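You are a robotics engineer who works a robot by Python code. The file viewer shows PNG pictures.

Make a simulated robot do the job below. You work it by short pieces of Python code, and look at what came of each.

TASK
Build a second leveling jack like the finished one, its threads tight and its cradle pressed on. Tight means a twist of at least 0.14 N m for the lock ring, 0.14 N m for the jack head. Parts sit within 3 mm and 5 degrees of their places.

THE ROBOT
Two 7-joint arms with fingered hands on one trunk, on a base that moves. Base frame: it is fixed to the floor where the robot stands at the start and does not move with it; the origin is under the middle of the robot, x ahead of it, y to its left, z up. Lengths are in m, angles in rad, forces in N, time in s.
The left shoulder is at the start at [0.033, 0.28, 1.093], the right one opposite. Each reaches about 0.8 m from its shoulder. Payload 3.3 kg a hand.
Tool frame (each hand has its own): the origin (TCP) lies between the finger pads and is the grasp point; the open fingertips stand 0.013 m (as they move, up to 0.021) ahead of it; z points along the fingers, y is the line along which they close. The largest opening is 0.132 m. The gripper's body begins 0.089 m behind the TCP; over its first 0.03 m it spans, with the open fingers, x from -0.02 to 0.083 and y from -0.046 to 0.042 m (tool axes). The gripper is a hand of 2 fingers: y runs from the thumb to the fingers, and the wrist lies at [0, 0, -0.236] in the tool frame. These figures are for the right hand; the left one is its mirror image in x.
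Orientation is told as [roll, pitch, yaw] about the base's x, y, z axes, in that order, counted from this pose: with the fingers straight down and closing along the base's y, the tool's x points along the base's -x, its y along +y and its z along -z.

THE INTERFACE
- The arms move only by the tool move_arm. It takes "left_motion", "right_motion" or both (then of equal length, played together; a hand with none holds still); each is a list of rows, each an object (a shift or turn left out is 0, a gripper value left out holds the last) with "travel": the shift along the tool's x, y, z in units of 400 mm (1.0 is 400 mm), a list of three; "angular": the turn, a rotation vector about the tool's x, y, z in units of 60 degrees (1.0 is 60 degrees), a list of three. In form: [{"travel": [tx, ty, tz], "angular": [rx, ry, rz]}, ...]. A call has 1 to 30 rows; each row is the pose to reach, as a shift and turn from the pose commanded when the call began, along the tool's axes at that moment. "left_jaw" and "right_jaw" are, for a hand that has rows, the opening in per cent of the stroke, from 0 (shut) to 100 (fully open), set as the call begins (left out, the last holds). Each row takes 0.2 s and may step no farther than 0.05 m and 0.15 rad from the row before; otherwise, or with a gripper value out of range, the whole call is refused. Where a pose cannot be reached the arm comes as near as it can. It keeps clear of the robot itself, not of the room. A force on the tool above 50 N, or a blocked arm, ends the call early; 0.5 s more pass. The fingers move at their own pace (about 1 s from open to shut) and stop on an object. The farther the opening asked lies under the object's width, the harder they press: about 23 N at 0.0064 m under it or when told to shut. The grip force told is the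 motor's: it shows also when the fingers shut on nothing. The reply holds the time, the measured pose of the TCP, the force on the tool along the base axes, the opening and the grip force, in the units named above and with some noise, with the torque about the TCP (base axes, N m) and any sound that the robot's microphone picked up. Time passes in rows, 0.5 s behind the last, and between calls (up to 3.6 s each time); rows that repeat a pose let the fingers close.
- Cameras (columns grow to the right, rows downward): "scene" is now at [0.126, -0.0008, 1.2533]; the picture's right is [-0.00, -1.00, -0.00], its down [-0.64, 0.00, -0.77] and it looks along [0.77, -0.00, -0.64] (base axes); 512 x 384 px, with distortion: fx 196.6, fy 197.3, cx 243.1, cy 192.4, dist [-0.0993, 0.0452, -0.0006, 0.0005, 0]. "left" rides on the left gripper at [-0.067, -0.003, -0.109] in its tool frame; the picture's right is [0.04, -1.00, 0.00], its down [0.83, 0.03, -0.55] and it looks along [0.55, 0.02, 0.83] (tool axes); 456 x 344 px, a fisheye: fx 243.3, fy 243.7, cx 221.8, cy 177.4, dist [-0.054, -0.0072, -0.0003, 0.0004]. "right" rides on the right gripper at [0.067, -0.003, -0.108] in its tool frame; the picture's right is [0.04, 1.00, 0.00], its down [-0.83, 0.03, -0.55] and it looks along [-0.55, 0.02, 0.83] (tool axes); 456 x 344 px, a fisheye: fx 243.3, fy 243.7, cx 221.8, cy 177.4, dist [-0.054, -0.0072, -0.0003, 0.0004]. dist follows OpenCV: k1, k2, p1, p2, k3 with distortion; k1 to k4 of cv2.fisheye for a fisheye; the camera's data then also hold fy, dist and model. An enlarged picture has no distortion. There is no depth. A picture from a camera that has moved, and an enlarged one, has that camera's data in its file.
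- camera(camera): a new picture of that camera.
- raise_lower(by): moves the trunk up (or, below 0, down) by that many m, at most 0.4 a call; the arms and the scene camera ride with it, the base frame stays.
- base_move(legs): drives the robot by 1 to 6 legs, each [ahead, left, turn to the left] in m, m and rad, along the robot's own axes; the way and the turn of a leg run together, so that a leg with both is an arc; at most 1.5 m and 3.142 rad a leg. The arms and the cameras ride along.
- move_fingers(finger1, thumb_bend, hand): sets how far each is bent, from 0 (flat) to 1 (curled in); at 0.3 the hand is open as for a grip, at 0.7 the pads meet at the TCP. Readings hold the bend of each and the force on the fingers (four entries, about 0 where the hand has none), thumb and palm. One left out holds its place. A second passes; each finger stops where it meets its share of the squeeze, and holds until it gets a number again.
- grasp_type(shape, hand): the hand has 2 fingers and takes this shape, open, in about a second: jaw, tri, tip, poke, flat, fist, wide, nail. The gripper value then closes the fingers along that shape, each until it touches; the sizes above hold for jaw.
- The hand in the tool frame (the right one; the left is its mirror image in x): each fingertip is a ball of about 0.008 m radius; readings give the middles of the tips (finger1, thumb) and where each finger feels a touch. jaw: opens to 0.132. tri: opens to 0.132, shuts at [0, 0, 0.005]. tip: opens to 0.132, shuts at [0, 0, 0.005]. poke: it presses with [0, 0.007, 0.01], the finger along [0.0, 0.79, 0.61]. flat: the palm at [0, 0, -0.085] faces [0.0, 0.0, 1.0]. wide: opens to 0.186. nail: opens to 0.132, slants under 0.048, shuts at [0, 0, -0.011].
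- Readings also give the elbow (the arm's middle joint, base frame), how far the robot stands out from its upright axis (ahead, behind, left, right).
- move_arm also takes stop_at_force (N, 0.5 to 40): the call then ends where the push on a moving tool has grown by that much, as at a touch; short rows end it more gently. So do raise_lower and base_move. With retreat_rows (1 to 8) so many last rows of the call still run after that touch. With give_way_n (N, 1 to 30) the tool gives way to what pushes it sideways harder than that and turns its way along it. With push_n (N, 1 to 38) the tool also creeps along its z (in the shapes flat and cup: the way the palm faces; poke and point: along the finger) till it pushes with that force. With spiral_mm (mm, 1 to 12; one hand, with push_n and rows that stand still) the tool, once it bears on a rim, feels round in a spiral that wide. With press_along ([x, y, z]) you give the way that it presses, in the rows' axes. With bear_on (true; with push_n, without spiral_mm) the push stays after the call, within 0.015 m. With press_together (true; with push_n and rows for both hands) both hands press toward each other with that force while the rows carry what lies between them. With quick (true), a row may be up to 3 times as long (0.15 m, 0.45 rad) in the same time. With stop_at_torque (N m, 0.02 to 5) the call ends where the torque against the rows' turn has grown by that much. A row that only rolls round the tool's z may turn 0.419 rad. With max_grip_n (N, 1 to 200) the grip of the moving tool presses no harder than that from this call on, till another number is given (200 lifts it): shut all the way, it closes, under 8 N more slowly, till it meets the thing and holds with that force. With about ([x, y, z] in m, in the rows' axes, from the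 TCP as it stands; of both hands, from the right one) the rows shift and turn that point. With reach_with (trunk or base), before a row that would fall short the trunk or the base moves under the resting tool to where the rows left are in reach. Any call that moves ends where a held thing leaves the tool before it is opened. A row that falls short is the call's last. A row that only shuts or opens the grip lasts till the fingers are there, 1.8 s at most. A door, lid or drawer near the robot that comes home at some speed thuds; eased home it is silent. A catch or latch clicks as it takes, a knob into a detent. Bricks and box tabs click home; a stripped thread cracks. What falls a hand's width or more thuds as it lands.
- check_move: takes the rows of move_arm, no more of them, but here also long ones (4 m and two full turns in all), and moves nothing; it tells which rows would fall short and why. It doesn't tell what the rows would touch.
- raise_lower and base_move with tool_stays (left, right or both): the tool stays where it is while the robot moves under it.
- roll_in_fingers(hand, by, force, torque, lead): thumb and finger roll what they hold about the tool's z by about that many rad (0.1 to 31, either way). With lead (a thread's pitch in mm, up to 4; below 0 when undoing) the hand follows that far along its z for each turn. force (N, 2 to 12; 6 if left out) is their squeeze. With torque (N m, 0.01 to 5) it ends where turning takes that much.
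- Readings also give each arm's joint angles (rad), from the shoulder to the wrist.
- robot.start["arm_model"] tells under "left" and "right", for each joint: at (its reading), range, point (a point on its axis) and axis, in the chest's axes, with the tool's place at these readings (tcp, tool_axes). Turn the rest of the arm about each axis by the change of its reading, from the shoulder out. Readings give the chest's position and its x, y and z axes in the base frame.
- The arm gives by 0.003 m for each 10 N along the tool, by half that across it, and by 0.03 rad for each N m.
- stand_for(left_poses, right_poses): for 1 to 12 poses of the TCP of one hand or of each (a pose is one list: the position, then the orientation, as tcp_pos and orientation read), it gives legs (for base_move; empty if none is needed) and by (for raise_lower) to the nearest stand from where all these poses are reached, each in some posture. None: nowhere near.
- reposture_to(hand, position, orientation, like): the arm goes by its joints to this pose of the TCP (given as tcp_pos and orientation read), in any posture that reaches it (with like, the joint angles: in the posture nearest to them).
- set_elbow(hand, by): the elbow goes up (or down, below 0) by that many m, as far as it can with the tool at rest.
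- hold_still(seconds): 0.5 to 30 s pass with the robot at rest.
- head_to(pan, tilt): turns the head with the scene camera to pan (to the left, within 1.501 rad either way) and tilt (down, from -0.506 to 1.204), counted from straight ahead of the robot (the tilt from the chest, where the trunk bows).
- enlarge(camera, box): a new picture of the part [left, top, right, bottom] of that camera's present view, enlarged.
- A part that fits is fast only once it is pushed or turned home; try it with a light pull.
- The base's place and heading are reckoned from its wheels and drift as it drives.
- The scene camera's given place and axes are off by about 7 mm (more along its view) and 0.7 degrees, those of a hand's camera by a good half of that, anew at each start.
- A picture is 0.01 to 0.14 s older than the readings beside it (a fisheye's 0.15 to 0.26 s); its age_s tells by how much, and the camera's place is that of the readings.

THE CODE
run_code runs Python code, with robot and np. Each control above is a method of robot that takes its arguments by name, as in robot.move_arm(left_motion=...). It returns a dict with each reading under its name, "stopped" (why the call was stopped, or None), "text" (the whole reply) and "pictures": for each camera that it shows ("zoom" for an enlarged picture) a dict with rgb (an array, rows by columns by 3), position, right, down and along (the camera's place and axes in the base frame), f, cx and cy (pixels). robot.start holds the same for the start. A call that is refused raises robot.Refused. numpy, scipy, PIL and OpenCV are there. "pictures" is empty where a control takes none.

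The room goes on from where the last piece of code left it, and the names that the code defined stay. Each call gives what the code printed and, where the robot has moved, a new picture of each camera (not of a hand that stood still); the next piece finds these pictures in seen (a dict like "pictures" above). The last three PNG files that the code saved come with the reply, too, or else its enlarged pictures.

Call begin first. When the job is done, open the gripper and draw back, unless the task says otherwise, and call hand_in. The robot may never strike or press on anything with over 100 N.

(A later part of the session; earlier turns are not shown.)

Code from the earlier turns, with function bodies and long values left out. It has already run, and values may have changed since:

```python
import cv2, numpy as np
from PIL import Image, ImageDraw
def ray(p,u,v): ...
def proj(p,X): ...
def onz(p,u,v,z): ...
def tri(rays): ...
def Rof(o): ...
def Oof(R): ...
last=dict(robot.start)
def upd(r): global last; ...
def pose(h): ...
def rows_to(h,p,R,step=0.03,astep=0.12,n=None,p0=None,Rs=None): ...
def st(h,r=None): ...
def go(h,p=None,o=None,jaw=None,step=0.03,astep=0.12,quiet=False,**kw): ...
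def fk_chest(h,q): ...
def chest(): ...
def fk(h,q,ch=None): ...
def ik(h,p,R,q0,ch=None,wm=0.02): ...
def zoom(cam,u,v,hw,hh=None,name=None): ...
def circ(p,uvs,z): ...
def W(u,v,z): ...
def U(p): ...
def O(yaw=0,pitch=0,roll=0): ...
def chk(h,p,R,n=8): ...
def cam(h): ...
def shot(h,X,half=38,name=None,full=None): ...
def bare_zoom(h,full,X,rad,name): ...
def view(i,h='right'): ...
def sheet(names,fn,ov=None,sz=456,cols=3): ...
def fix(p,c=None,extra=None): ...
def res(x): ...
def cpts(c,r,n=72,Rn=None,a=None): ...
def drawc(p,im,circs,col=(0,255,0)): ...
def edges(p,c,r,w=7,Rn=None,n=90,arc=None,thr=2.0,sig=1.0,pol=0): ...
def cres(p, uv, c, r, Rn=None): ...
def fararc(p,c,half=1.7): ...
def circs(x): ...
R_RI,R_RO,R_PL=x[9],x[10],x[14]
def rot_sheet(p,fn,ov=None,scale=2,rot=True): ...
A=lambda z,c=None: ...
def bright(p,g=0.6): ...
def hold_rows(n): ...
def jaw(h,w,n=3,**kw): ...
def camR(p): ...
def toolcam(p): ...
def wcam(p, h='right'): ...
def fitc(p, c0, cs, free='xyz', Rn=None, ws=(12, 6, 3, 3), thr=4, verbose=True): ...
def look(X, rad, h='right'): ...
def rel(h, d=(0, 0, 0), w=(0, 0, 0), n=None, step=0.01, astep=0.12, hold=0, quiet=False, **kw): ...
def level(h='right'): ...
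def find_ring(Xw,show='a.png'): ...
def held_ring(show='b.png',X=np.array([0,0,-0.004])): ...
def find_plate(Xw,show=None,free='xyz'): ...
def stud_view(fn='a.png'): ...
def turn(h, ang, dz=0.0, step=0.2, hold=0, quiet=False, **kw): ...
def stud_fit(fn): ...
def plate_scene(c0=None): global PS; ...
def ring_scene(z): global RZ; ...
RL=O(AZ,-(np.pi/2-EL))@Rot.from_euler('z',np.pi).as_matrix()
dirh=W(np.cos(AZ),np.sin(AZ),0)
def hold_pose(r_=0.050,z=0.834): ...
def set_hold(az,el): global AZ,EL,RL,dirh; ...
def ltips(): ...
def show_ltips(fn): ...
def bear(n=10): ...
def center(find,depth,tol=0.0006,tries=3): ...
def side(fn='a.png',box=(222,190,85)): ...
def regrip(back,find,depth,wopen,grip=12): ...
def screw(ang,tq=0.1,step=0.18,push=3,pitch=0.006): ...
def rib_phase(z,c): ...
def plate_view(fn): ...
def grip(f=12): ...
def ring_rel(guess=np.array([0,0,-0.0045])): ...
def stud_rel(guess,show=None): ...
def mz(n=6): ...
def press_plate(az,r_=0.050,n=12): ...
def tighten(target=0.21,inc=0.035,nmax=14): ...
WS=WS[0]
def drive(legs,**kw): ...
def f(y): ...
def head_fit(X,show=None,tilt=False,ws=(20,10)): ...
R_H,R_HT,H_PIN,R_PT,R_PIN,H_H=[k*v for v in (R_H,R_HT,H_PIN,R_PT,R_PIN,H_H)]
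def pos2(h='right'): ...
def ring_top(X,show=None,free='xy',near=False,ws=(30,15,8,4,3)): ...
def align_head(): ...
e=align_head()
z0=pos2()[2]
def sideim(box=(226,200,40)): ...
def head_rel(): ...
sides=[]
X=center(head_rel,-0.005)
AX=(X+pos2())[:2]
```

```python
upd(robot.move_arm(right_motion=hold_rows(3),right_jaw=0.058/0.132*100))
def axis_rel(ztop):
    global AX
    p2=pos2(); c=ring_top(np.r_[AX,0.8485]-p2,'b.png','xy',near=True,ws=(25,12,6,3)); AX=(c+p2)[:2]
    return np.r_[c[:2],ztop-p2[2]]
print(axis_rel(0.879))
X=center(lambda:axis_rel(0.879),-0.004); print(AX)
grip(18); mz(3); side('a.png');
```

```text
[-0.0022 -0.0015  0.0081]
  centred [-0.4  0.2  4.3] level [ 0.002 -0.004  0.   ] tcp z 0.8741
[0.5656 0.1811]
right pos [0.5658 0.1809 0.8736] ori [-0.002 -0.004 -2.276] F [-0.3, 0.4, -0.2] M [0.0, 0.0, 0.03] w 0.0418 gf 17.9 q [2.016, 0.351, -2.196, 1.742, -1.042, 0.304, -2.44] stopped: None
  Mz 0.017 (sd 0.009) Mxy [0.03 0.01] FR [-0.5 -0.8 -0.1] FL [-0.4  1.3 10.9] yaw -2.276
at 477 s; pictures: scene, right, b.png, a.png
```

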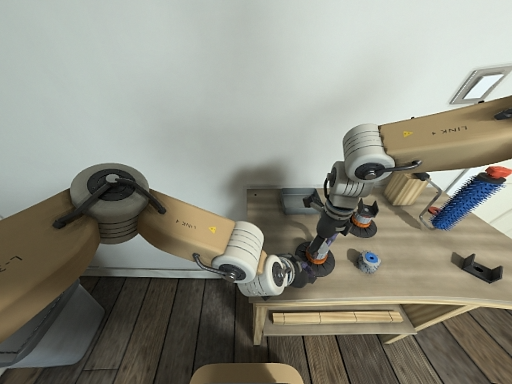

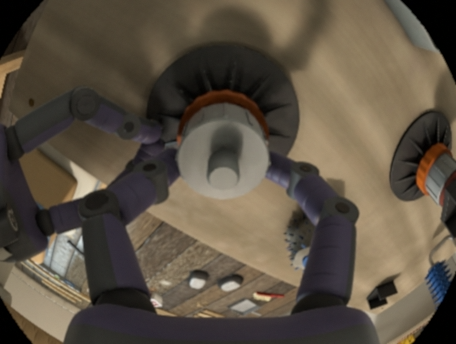

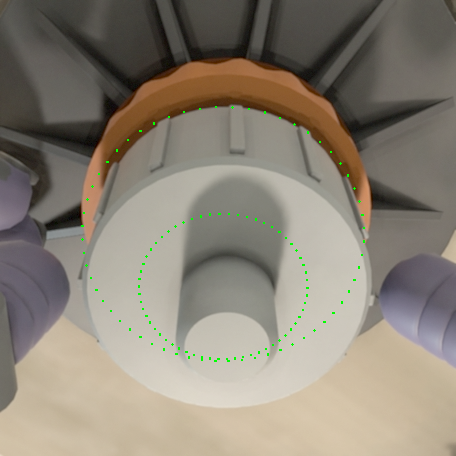

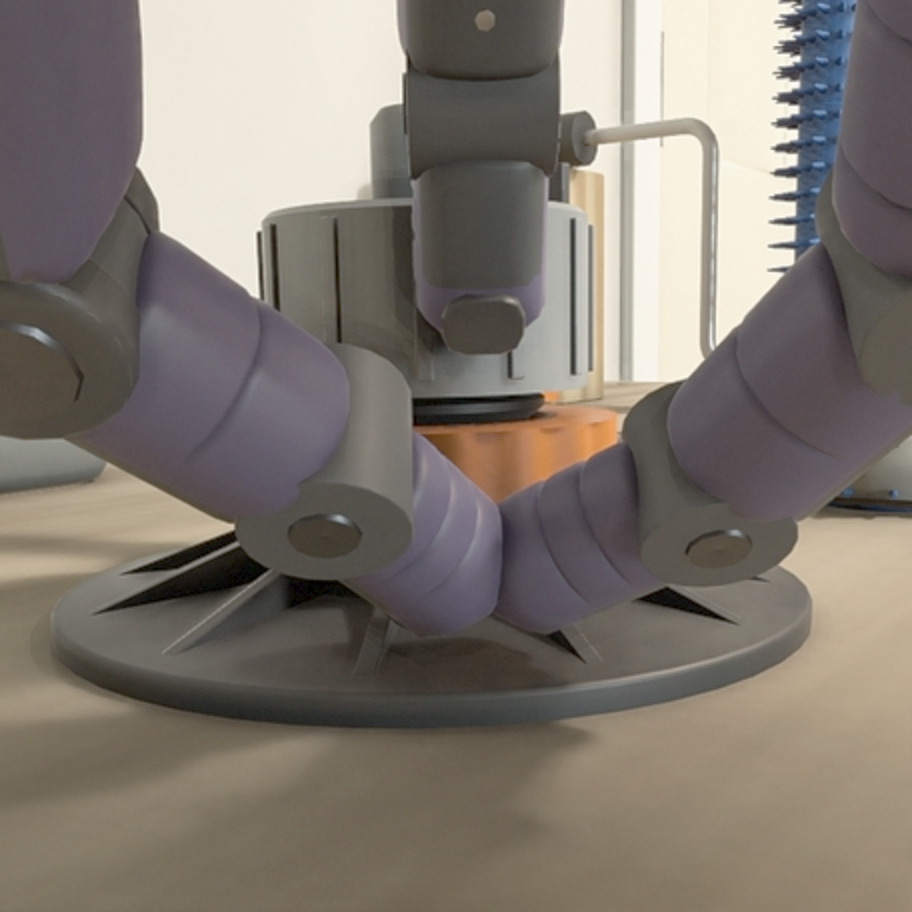

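```python
upd(robot.move_arm(right_motion=hold_rows(3),right_jaw=0.062/0.132*100))
def orange(z):
    q=dict(z); im=z['rgb'].astype(float); o=np.clip((im[...,0]-im[...,2])/(im.sum(2)+20)*2.2-0.35,0,0.45)/0.45*255
    q['rgb']=np.repeat(o[...,None],3,2).astype(np.uint8); return q
def axis2(ztop=None,show='b.png',guess=None):
    p2=pos2(); X=np.r_[(AX if guess is None else guess),0.8485]-p2
    z=look(X+[0,0,0.012],0.040); a,b=fararc(z,X,1.15)
    c=fitc(orange(z),X,[(-0.012,0.0287,(a+np.pi,b+np.pi),-1)],ws=(30,15,8,6),free='xy',verbose=False,thr=8)
    ov=[(c,R_RO),(c-[0,0,0.012],0.0287)]; c2=None
    if ztop:
        h=np.r_[c[:2],ztop-p2[2]]; a,b=fararc(z,h,1.0)
        c2=fitc(z,h,[(-0.001,R_H,(a,b))],ws=(10,6,3),free='xy',verbose=False,thr=2); ov+=[(h-[0,0,0.001],R_H),(h+[0,0,H_PIN],R_PT)]
    if show: rot_sheet(bright(z,0.8),show,ov,rot=False,scale=2)
    print('   by ring',(c[:2]*1000).round(1),'by head',None if c2 is None else (c2[:2]*1000).round(1),'abs',(c+p2)[:2])
    return c,c2,p2
c,c2,p2=axis2(0.879,guess=np.array([0.571,0.185]))
```

```text
by ring [5.7 5.8] by head [5.2 5.3] abs [0.5719 0.1868]
at 478 s; pictures: scene, right, b.png
```

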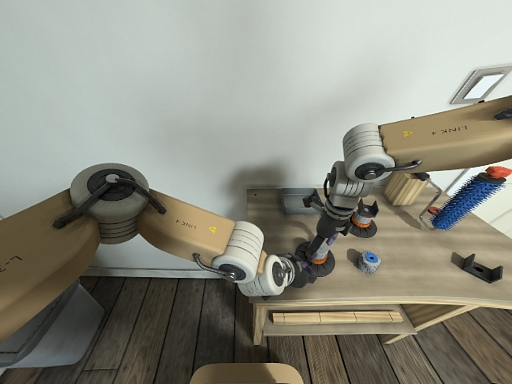

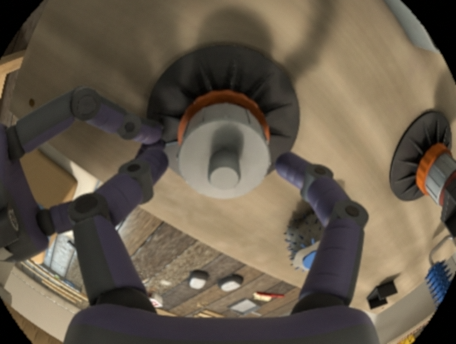

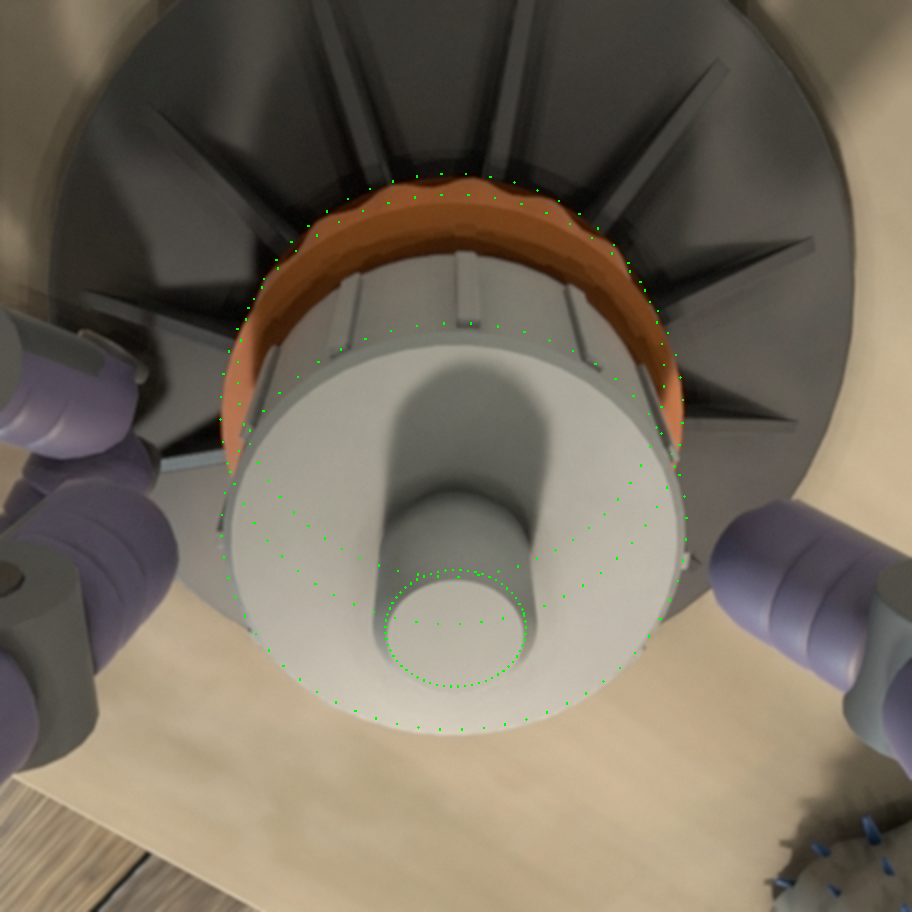

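```python
AX=(c2+p2)[:2]
def axis_rel(ztop):
    global AX
    c,c2,p2=axis2(ztop); AX=(c2+p2)[:2]; return c2
rel('right',[c2[0],c2[1],0],n=3,hold=1,stop_at_force=4)
X=center(lambda:axis_rel(0.879),-0.004); print(AX)
grip(18); mz(3); side('a.png'); t=ltips(); print('left tips r',np.linalg.norm(t[:,:2]-AX,axis=1))
```

```text
right pos [0.5715 0.1851 0.874 ] ori [-0.002 -0.004 -2.276] F [-0.3, 0.4, 0.0] M [-0.02, 0.0, 0.01] w 0.062 gf 0.1 q [2.011, 0.33, -2.196, 1.705, -1.044, 0.319, -2.452] stopped: None
   by ring [0.9 1.2] by head [0.4 0.7] abs [0.5724 0.1866]
   by ring [-0.1  0.1] by head [-1.  -0.8] abs [0.573  0.1874]
   by ring [0.6 0.4] by head [-0.2 -0.4] abs [0.5728 0.1862]
   by ring [1.2 0.9] by head [0.7 0.4] abs [0.5725 0.1862]
  centred [0.7 0.4 4.9] level [ 0.001 -0.006  0.   ] tcp z 0.8729
[0.572  0.1857]
right pos [0.5711 0.1858 0.8726] ori [-0.004 -0.005 -2.275] F [-0.4, -0.2, 0.0] M [0.0, 0.01, 0.01] w 0.0448 gf 18.2 q [2.007, 0.332, -2.196, 1.705, -1.042, 0.318, -2.454] stopped: None
  Mz 0.030 (sd 0.016) Mxy [-0.01  0.01] FR [-0.  -0.5  0.1] FL [-0.9  1.2 11.4] yaw -2.275
left tips r [0.0535 0.0515]
at 486 s; pictures: scene, right, b.png, a.png
```

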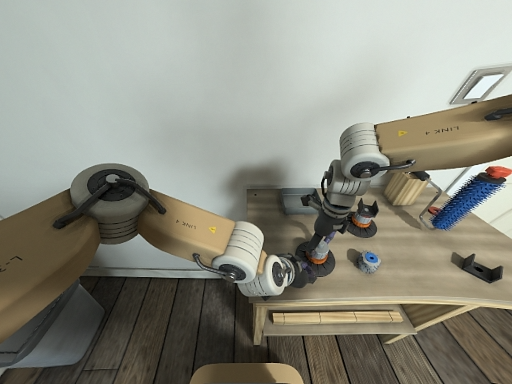

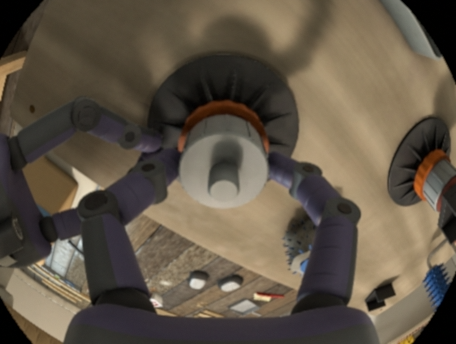

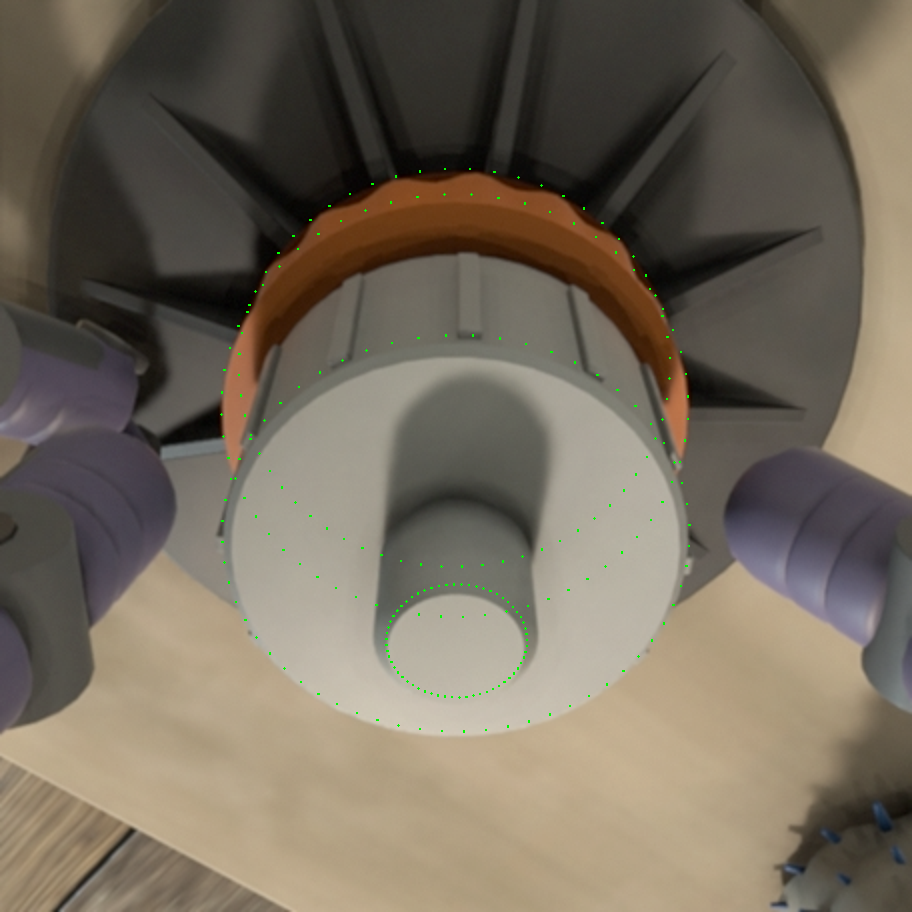

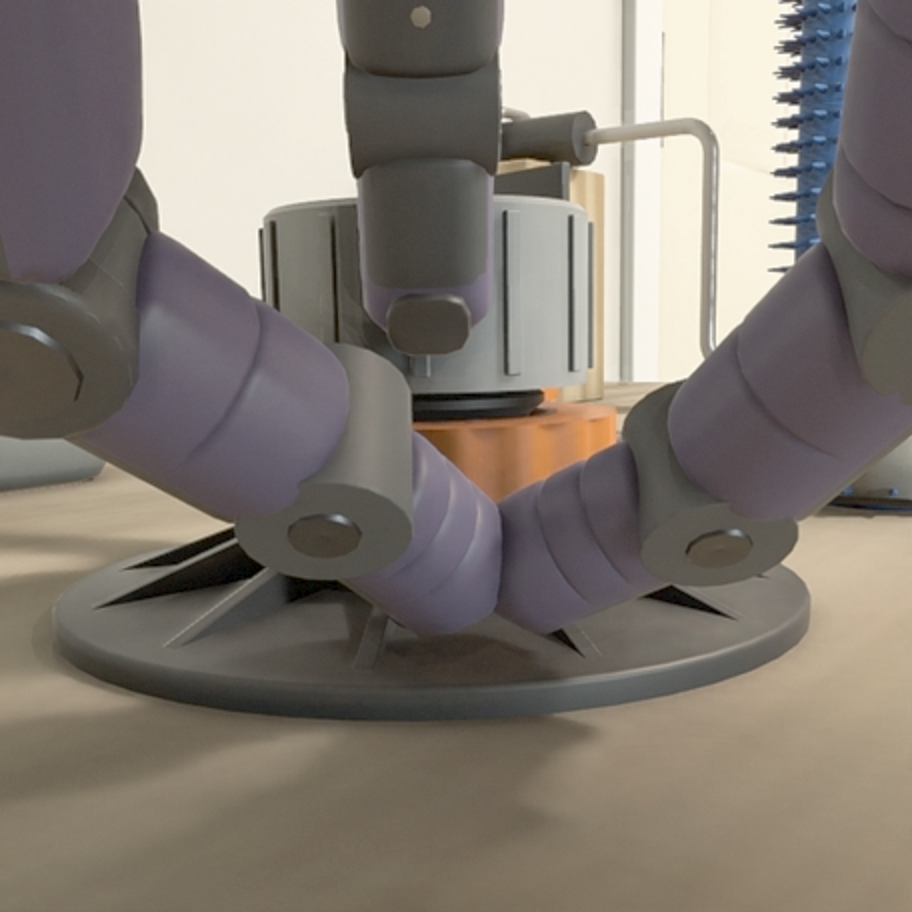

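```python
r=screw(2.4,tq=0.11,step=0.1,push=2); sides=[sideim((222,190,70))]
if not r['stopped']:
    r=screw(1.4,tq=0.10,step=0.05,push=2); sides.append(sideim((222,190,70)))
if not r['stopped']:
    r=screw(1.2,tq=0.10,step=0.05,push=2); sides.append(sideim((222,190,70)))
mz(6); sheet(sides,'a.png'); print(last['right_touch'],last['right_finger forces'])
```

```text
right pos [0.5725 0.184  0.8705] ori [-0.002  0.006  1.605] F [2.2, -3.3, 1.1] M [0.0, -0.03, 0.0] w 0.0443 gf 18.1 q [1.794, 0.412, -1.841, 1.642, -1.37, 0.154, -0.164] stopped: None
  left F [-1.8, 2.4, 11.8] [0.0, 0.0, 0.0, 0.0, 0.1, 0.1]
right pos [0.5718 0.1843 0.8699] ori [-0.004  0.006  0.206] F [1.9, -1.7, 1.0] M [-0.01, -0.04, 0.03] w 0.0441 gf 17.8 q [1.707, 0.421, -1.703, 1.606, -1.484, 0.093, 1.19] stopped: None
  left F [-2.6, 2.8, 10.6] [0.0, 0.1, 0.0, 0.0, 0.1, 0.0]
right pos [0.5721 0.1845 0.8695] ori [-0.003  0.004 -0.292] F [-0.1, -2.1, 0.8] M [0.01, -0.02, -0.01] w 0.0442 gf 17.9 q [1.705, 0.422, -1.702, 1.604, -1.482, 0.091, 1.688] stopped: stopped in row 11 (right hand): the torque grew by the amount asked; the commanded pose is now the measured one
  left F [-1.1, 1.8, 12.3] [0.0, 0.0, 0.0, 0.0, 0.1, 0.0]
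  Mz 0.017 (sd 0.012) Mxy [-0.01 -0.  ] FR [ 0.4 -1.6 -0. ] FL [-1.   1.9 11.4] yaw -0.292
[[-0.0007, 0.0253, 0.0054], [0.0004, -0.0236, 0.0029]] [16.1, 0.0, 0.0, 0.1, 17.6, 0.1]
at 503 s; pictures: scene, right, a.png
```

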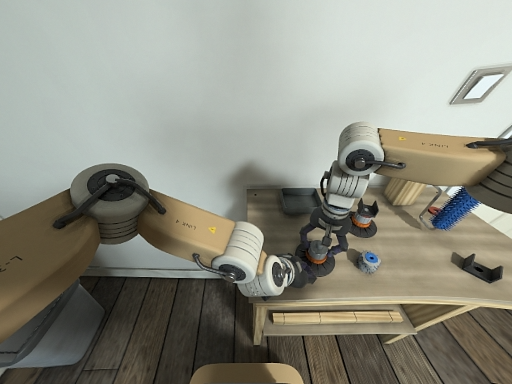

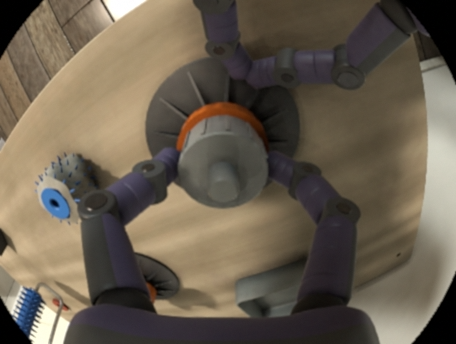

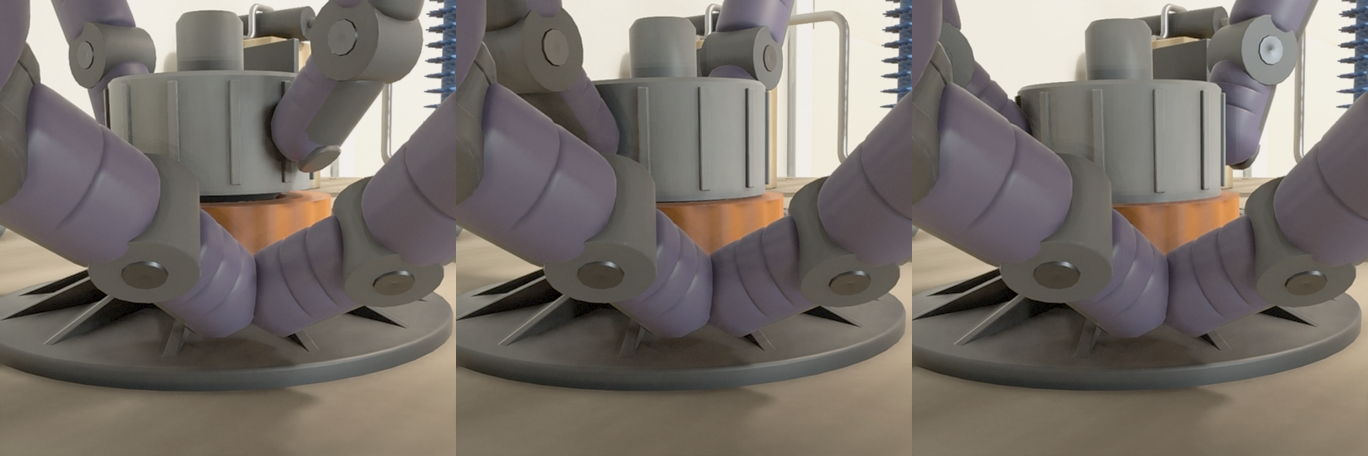

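```python
s0=sideim((222,190,70))
m=tighten(0.215,0.035,12); s1_=sideim((222,190,70)); sheet([s0,s1_],'a.png'); print(last['right_touch'],last['right_finger forces'])
```

```text
0 inst 0.1 stopped in row 2 (right hand): the torque grew by the amount asked; the commanded pose is now the measured one []
  Mz 0.078 (sd 0.020) Mxy [-0.   -0.01] FR [ 0.3 -2.1  1.3] FL [-0.6  2.4 11. ] yaw -0.321
1 inst 0.2 None []
  Mz 0.120 (sd 0.014) Mxy [-0.01  0.  ] FR [ 0.4 -2.9  1.7] FL [-0.9  2.9 11.4] yaw -0.354
2 inst 0.18 None []
  Mz 0.147 (sd 0.017) Mxy [-0.01  0.01] FR [ 0.4 -4.4  1.1] FL [-0.3  4.2 12.3] yaw -0.387
3 inst 0.21 None []
  Mz 0.190 (sd 0.013) Mxy [ 0.09 -0.04] FR [ 0.6 -4.6  2.1] FL [-0.4  3.9 12.4] yaw -0.424
4 inst 0.19 None []
  Mz 0.183 (sd 0.015) Mxy [ 0.06 -0.03] FR [-0.5 -3.8  0.7] FL [-0.3  3.9 11.9] yaw -0.454
5 inst 0.24 None []
  Mz 0.160 (sd 0.026) Mxy [ 0.01 -0.02] FR [-0.8 -3.7  1.8] FL [ 0.2  3.9 11.7] yaw -0.493
6 inst 0.23 None []
  Mz 0.203 (sd 0.027) Mxy [ 0.03 -0.02] FR [-0.4 -4.2  1.4] FL [ 0.1  4.1 11.6] yaw -0.527
7 inst 0.25 None []
  Mz 0.187 (sd 0.014) Mxy [ 0.02 -0.02] FR [-0.9 -3.9  2.3] FL [ 0.3  4.  11.3] yaw -0.559
8 inst 0.24 None []
  Mz 0.200 (sd 0.010) Mxy [-0.   -0.01] FR [-0.3 -5.   0.2] FL [ 0.1  5.  11.7] yaw -0.597
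9 inst 0.26 None []
  Mz 0.235 (sd 0.021) Mxy [-0.01 -0.01] FR [-1.2 -5.1  0.1] FL [ 0.3  4.9 12. ] yaw -0.628
[[-0.0007, 0.0245, 0.005], [0.0003, -0.0256, 0.0031]] [15.0, 0.0, 0.0, 0.0, 20.1, 0.1]
at 541 s; pictures: scene, right, a.png
```

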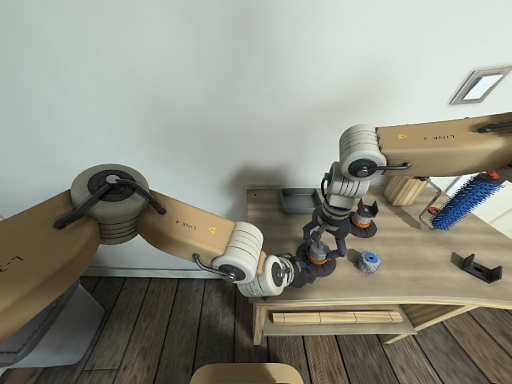

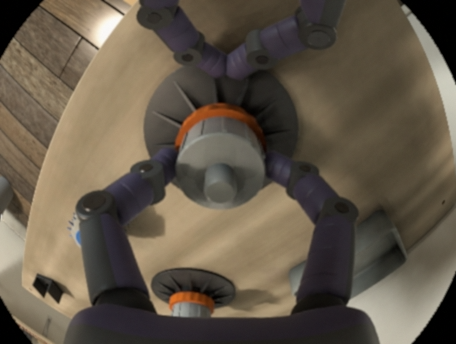

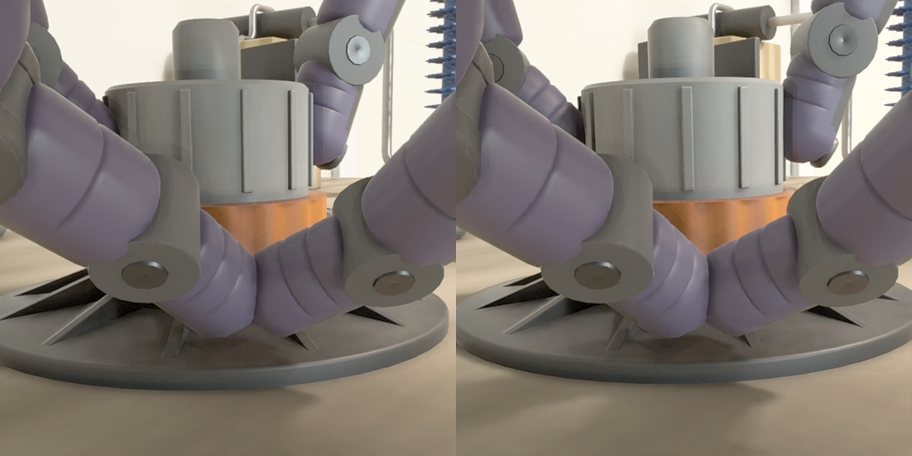

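```python
turn('right',-0.05,step=0.02); mz(2)
rel('left',[0,0,0.006],n=3,quiet=True)
rel('left',np.r_[-dirh[:2]*0.07,0.012],n=7,hold=1)
jaw('left',0.07,3)
jaw('right',0.066,4)
c,c2,p2=axis2(0.8745); AX=(c2+p2)[:2]; print(AX)
rel('right',[0,0,0.06],step=0.015,hold=1)
zl=side('a.png',(226,195,55))
```

```text
right pos [0.5727 0.1834 0.8688] ori [-0.008  0.006 -0.587] F [0.8, -4.0, 1.5] M [0.02, -0.02, 0.06] w 0.0438 gf 17.8 q [1.89, 0.38, -2.023, 1.662, -1.21, 0.239, 2.063] stopped: None
  Mz 0.125 (sd 0.005) Mxy [ 0.02 -0.02] FR [ 0.6 -4.4  1.3] FL [ 0.   4.2 11.9] yaw -0.585
left pos [0.4747 0.263  0.8536] ori [-0.001  0.802  2.442] F [0.4, 0.4, 0.1] M [-0.01, -0.03, 0.0] w 0.0 gf 10.3 q [1.55, -0.075, -1.941, 1.941, -0.712, -0.848, 0.799] stopped: None
left w 0.0699 gf 0.0 tips [[-0.0003, 0.0425, 0.005], [-0.0002, -0.0435, 0.0053]] ff [0.0, 0.1, 0.0, 0.1, 0.0, 0.1] F [-0.2, -0.4, 0.2] None
right w 0.0661 gf 0.0 tips [[-0.0004, 0.0411, 0.0058], [-0.0002, -0.042, 0.0042]] ff [0.0, 0.0, 0.0, 0.0, 0.0, 0.0] F [-0.4, -0.2, -0.6] None
   by ring [-1.2 -0.1] by head [-0.6 -0.6] abs [0.5711 0.1849]
[0.5717 0.1844]
right pos [0.5706 0.1826 0.9289] ori [-0.009  0.008 -0.585] F [0.1, 0.3, -0.1] M [-0.01, 0.01, 0.0] w 0.0661 gf 0.0 q [2.058, 0.377, -2.033, 1.696, -1.239, 0.389, 2.087] stopped: None
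at 550 s; pictures: scene, right, left, b.png, a.png
```

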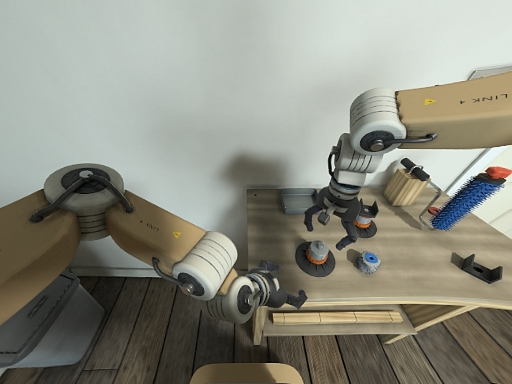

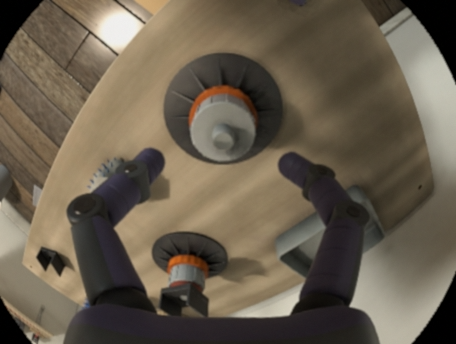

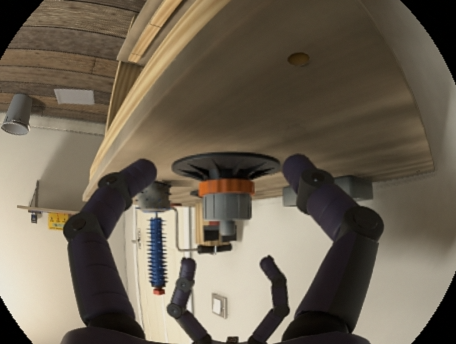

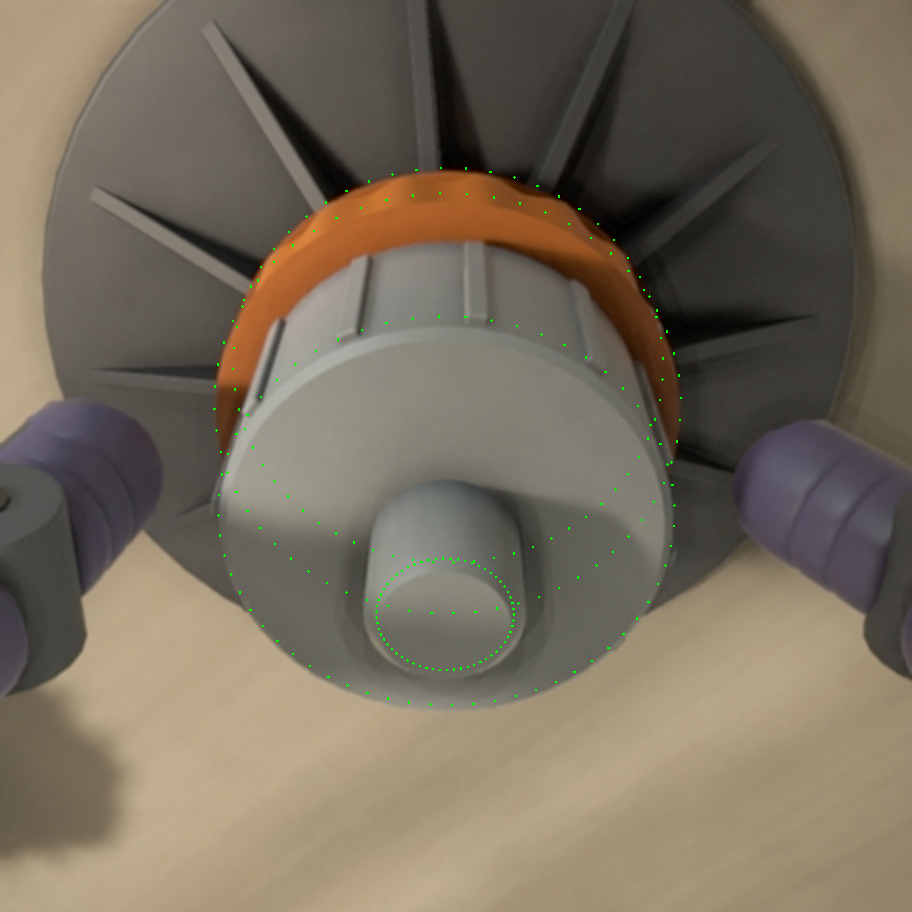

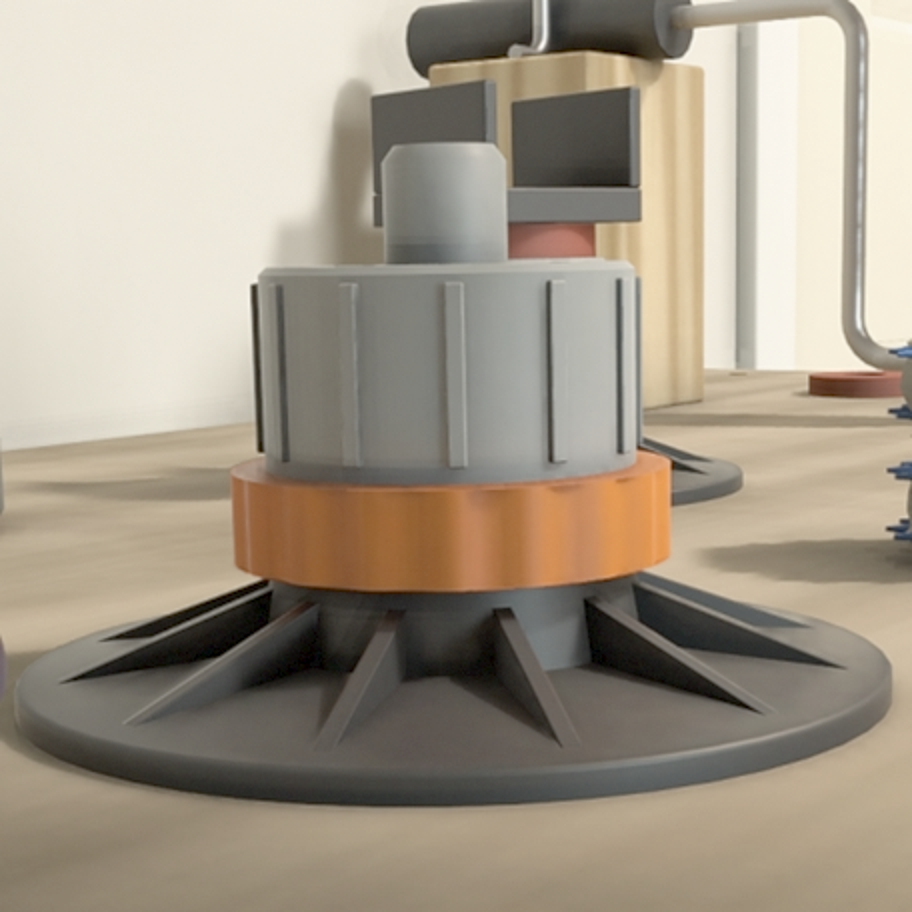

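```python
ims=[]
for shp in ['jaw','tip','nail']:
    r=upd(robot.grasp_type(shape=shp,hand='right'))
    for w in [0.052,0.040]:
        jaw('right',w,5); im=sideim((224,275,62)); I=Image.fromarray(im['rgb']); ImageDraw.Draw(I).text((3,3),f'{shp} {w} -> {last["right_gripper_width"]}',fill=(255,0,0)); ims.append({'rgb':np.array(I)})
sheet(ims,'a.png',cols=2)
```

```text
right w 0.0522 gf 0.1 tips [[0.0002, 0.0339, 0.0052], [-0.0001, -0.035, 0.0036]] ff [0.1, 0.0, 0.0, 0.0, 0.0, 0.1] F [-0.2, -0.5, -0.6] None
right w 0.0394 gf 0.0 tips [[-0.0002, 0.0279, 0.0048], [-0.0007, -0.0284, 0.0054]] ff [0.0, 0.1, 0.0, 0.1, 0.0, 0.1] F [-0.2, -0.2, 0.6] None
right w 0.0524 gf 0.1 tips [[0.0, 0.0346, 0.0044], [0.0001, -0.0351, 0.0039]] ff [0.0, 0.0, 0.0, 0.0, 0.1, 0.0] F [0.6, 0.1, -0.1] None
right w 0.0391 gf 0.1 tips [[0.0002, 0.0272, 0.0064], [-0.0002, -0.0282, 0.0035]] ff [0.1, 0.0, 0.1, 0.0, 0.1, 0.0] F [0.0, 0.3, -0.1] None
right w 0.0517 gf 0.1 tips [[0.0003, 0.0339, -0.0084], [-0.0005, -0.0356, -0.0088]] ff [0.0, 0.1, 0.0, 0.0, 0.0, 0.1] F [-0.4, -0.5, 0.1] None
right w 0.0394 gf 0.2 tips [[0.0002, 0.0277, -0.0111], [-0.0007, -0.0292, -0.0104]] ff [0.1, 0.0, 0.0, 0.0, 0.0, 0.0] F [0.1, 0.7, 0.5] None
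at 566 s; pictures: scene, right, a.png
```

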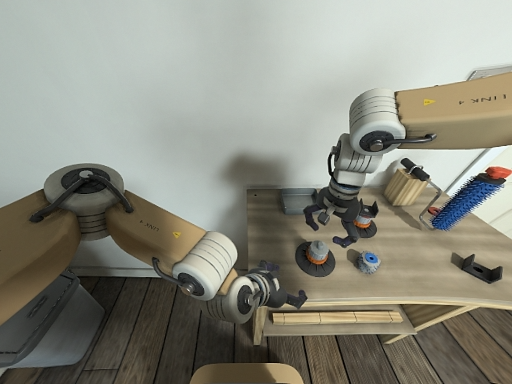

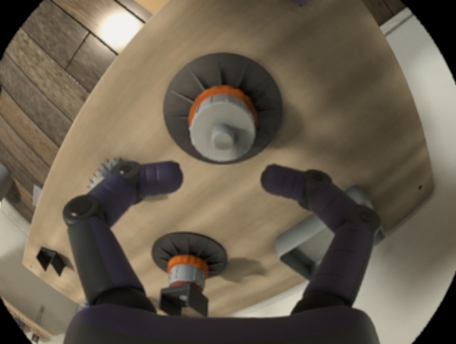

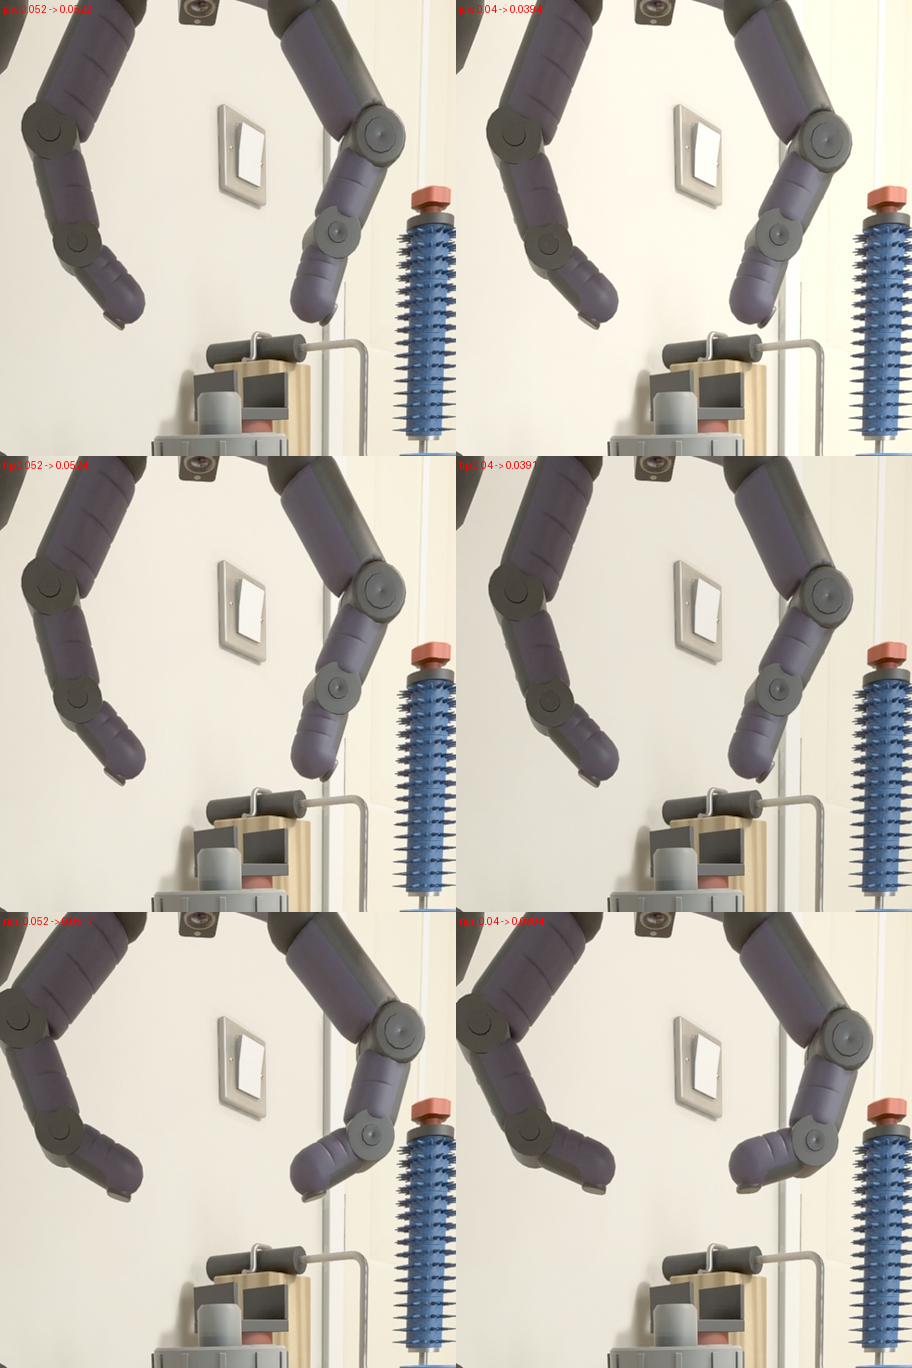

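```python
jaw('right',0.056,3)
rel('left',np.r_[-dirh[:2]*0.03,0.07],step=0.02)
go('left',W(0.44,0.45,1.03),O(1.9,0,0))
go('right',W(0.50,0.0,1.05),O(0))
drive([[0,-0.47,0],[0.035,0,0]])
print(U(pose('right')[0]),last['stands out'])
pa=fix(cam('right')); Image.fromarray(pa['rgb']).resize((1368,1032),Image.BICUBIC).save('a.png')
full=robot.camera(camera='scene')['pictures']['scene']; zs=shot('scene',WS+[-0.03,0.05,0.1],55,full=full); Image.fromarray(zs['rgb']).resize((1024,768),Image.BICUBIC).save('b.png')
```

```text
right w 0.055 gf 0.0 tips [[-0.0004, 0.0359, -0.0061], [-0.0009, -0.0375, -0.0056]] ff [0.0, 0.0, 0.0, 0.1, 0.0, 0.0] F [0.2, 0.1, 0.4] None
left pos [0.4511 0.2801 0.922 ] ori [0.002 0.801 2.443] F [0.3, 1.0, 0.3] M [0.0, -0.01, 0.03] w 0.0699 gf 0.1 q [1.738, -0.068, -1.777, 2.166, -1.051, -0.775, 1.194] stopped: None
left pos [0.3352 0.5346 1.03  ] ori [0.002 0.003 2.108] F [0.2, 0.0, -0.3] M [0.0, -0.04, 0.01] w 0.0699 gf 0.0 q [2.388, 0.504, -1.702, 2.365, -1.225, 0.651, 0.682] stopped: None
right pos [0.487  0.1037 1.049 ] ori [-0.002 -0.01   0.21 ] F [-0.1, 0.0, 0.2] M [0.01, 0.0, 0.01] w 0.055 gf 0.1 q [2.59, 0.651, -2.093, 2.164, -1.262, 0.686, 1.422] stopped: None
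drive None [0.2573, -0.1654, 0.224] table [ 0.2174 -0.2152]
[ 0.5384 -0.4816  1.0491] [0.358, 0.282, 0.456, 0.509]
at 577 s; pictures: scene, right, left, a.png, b.png
```

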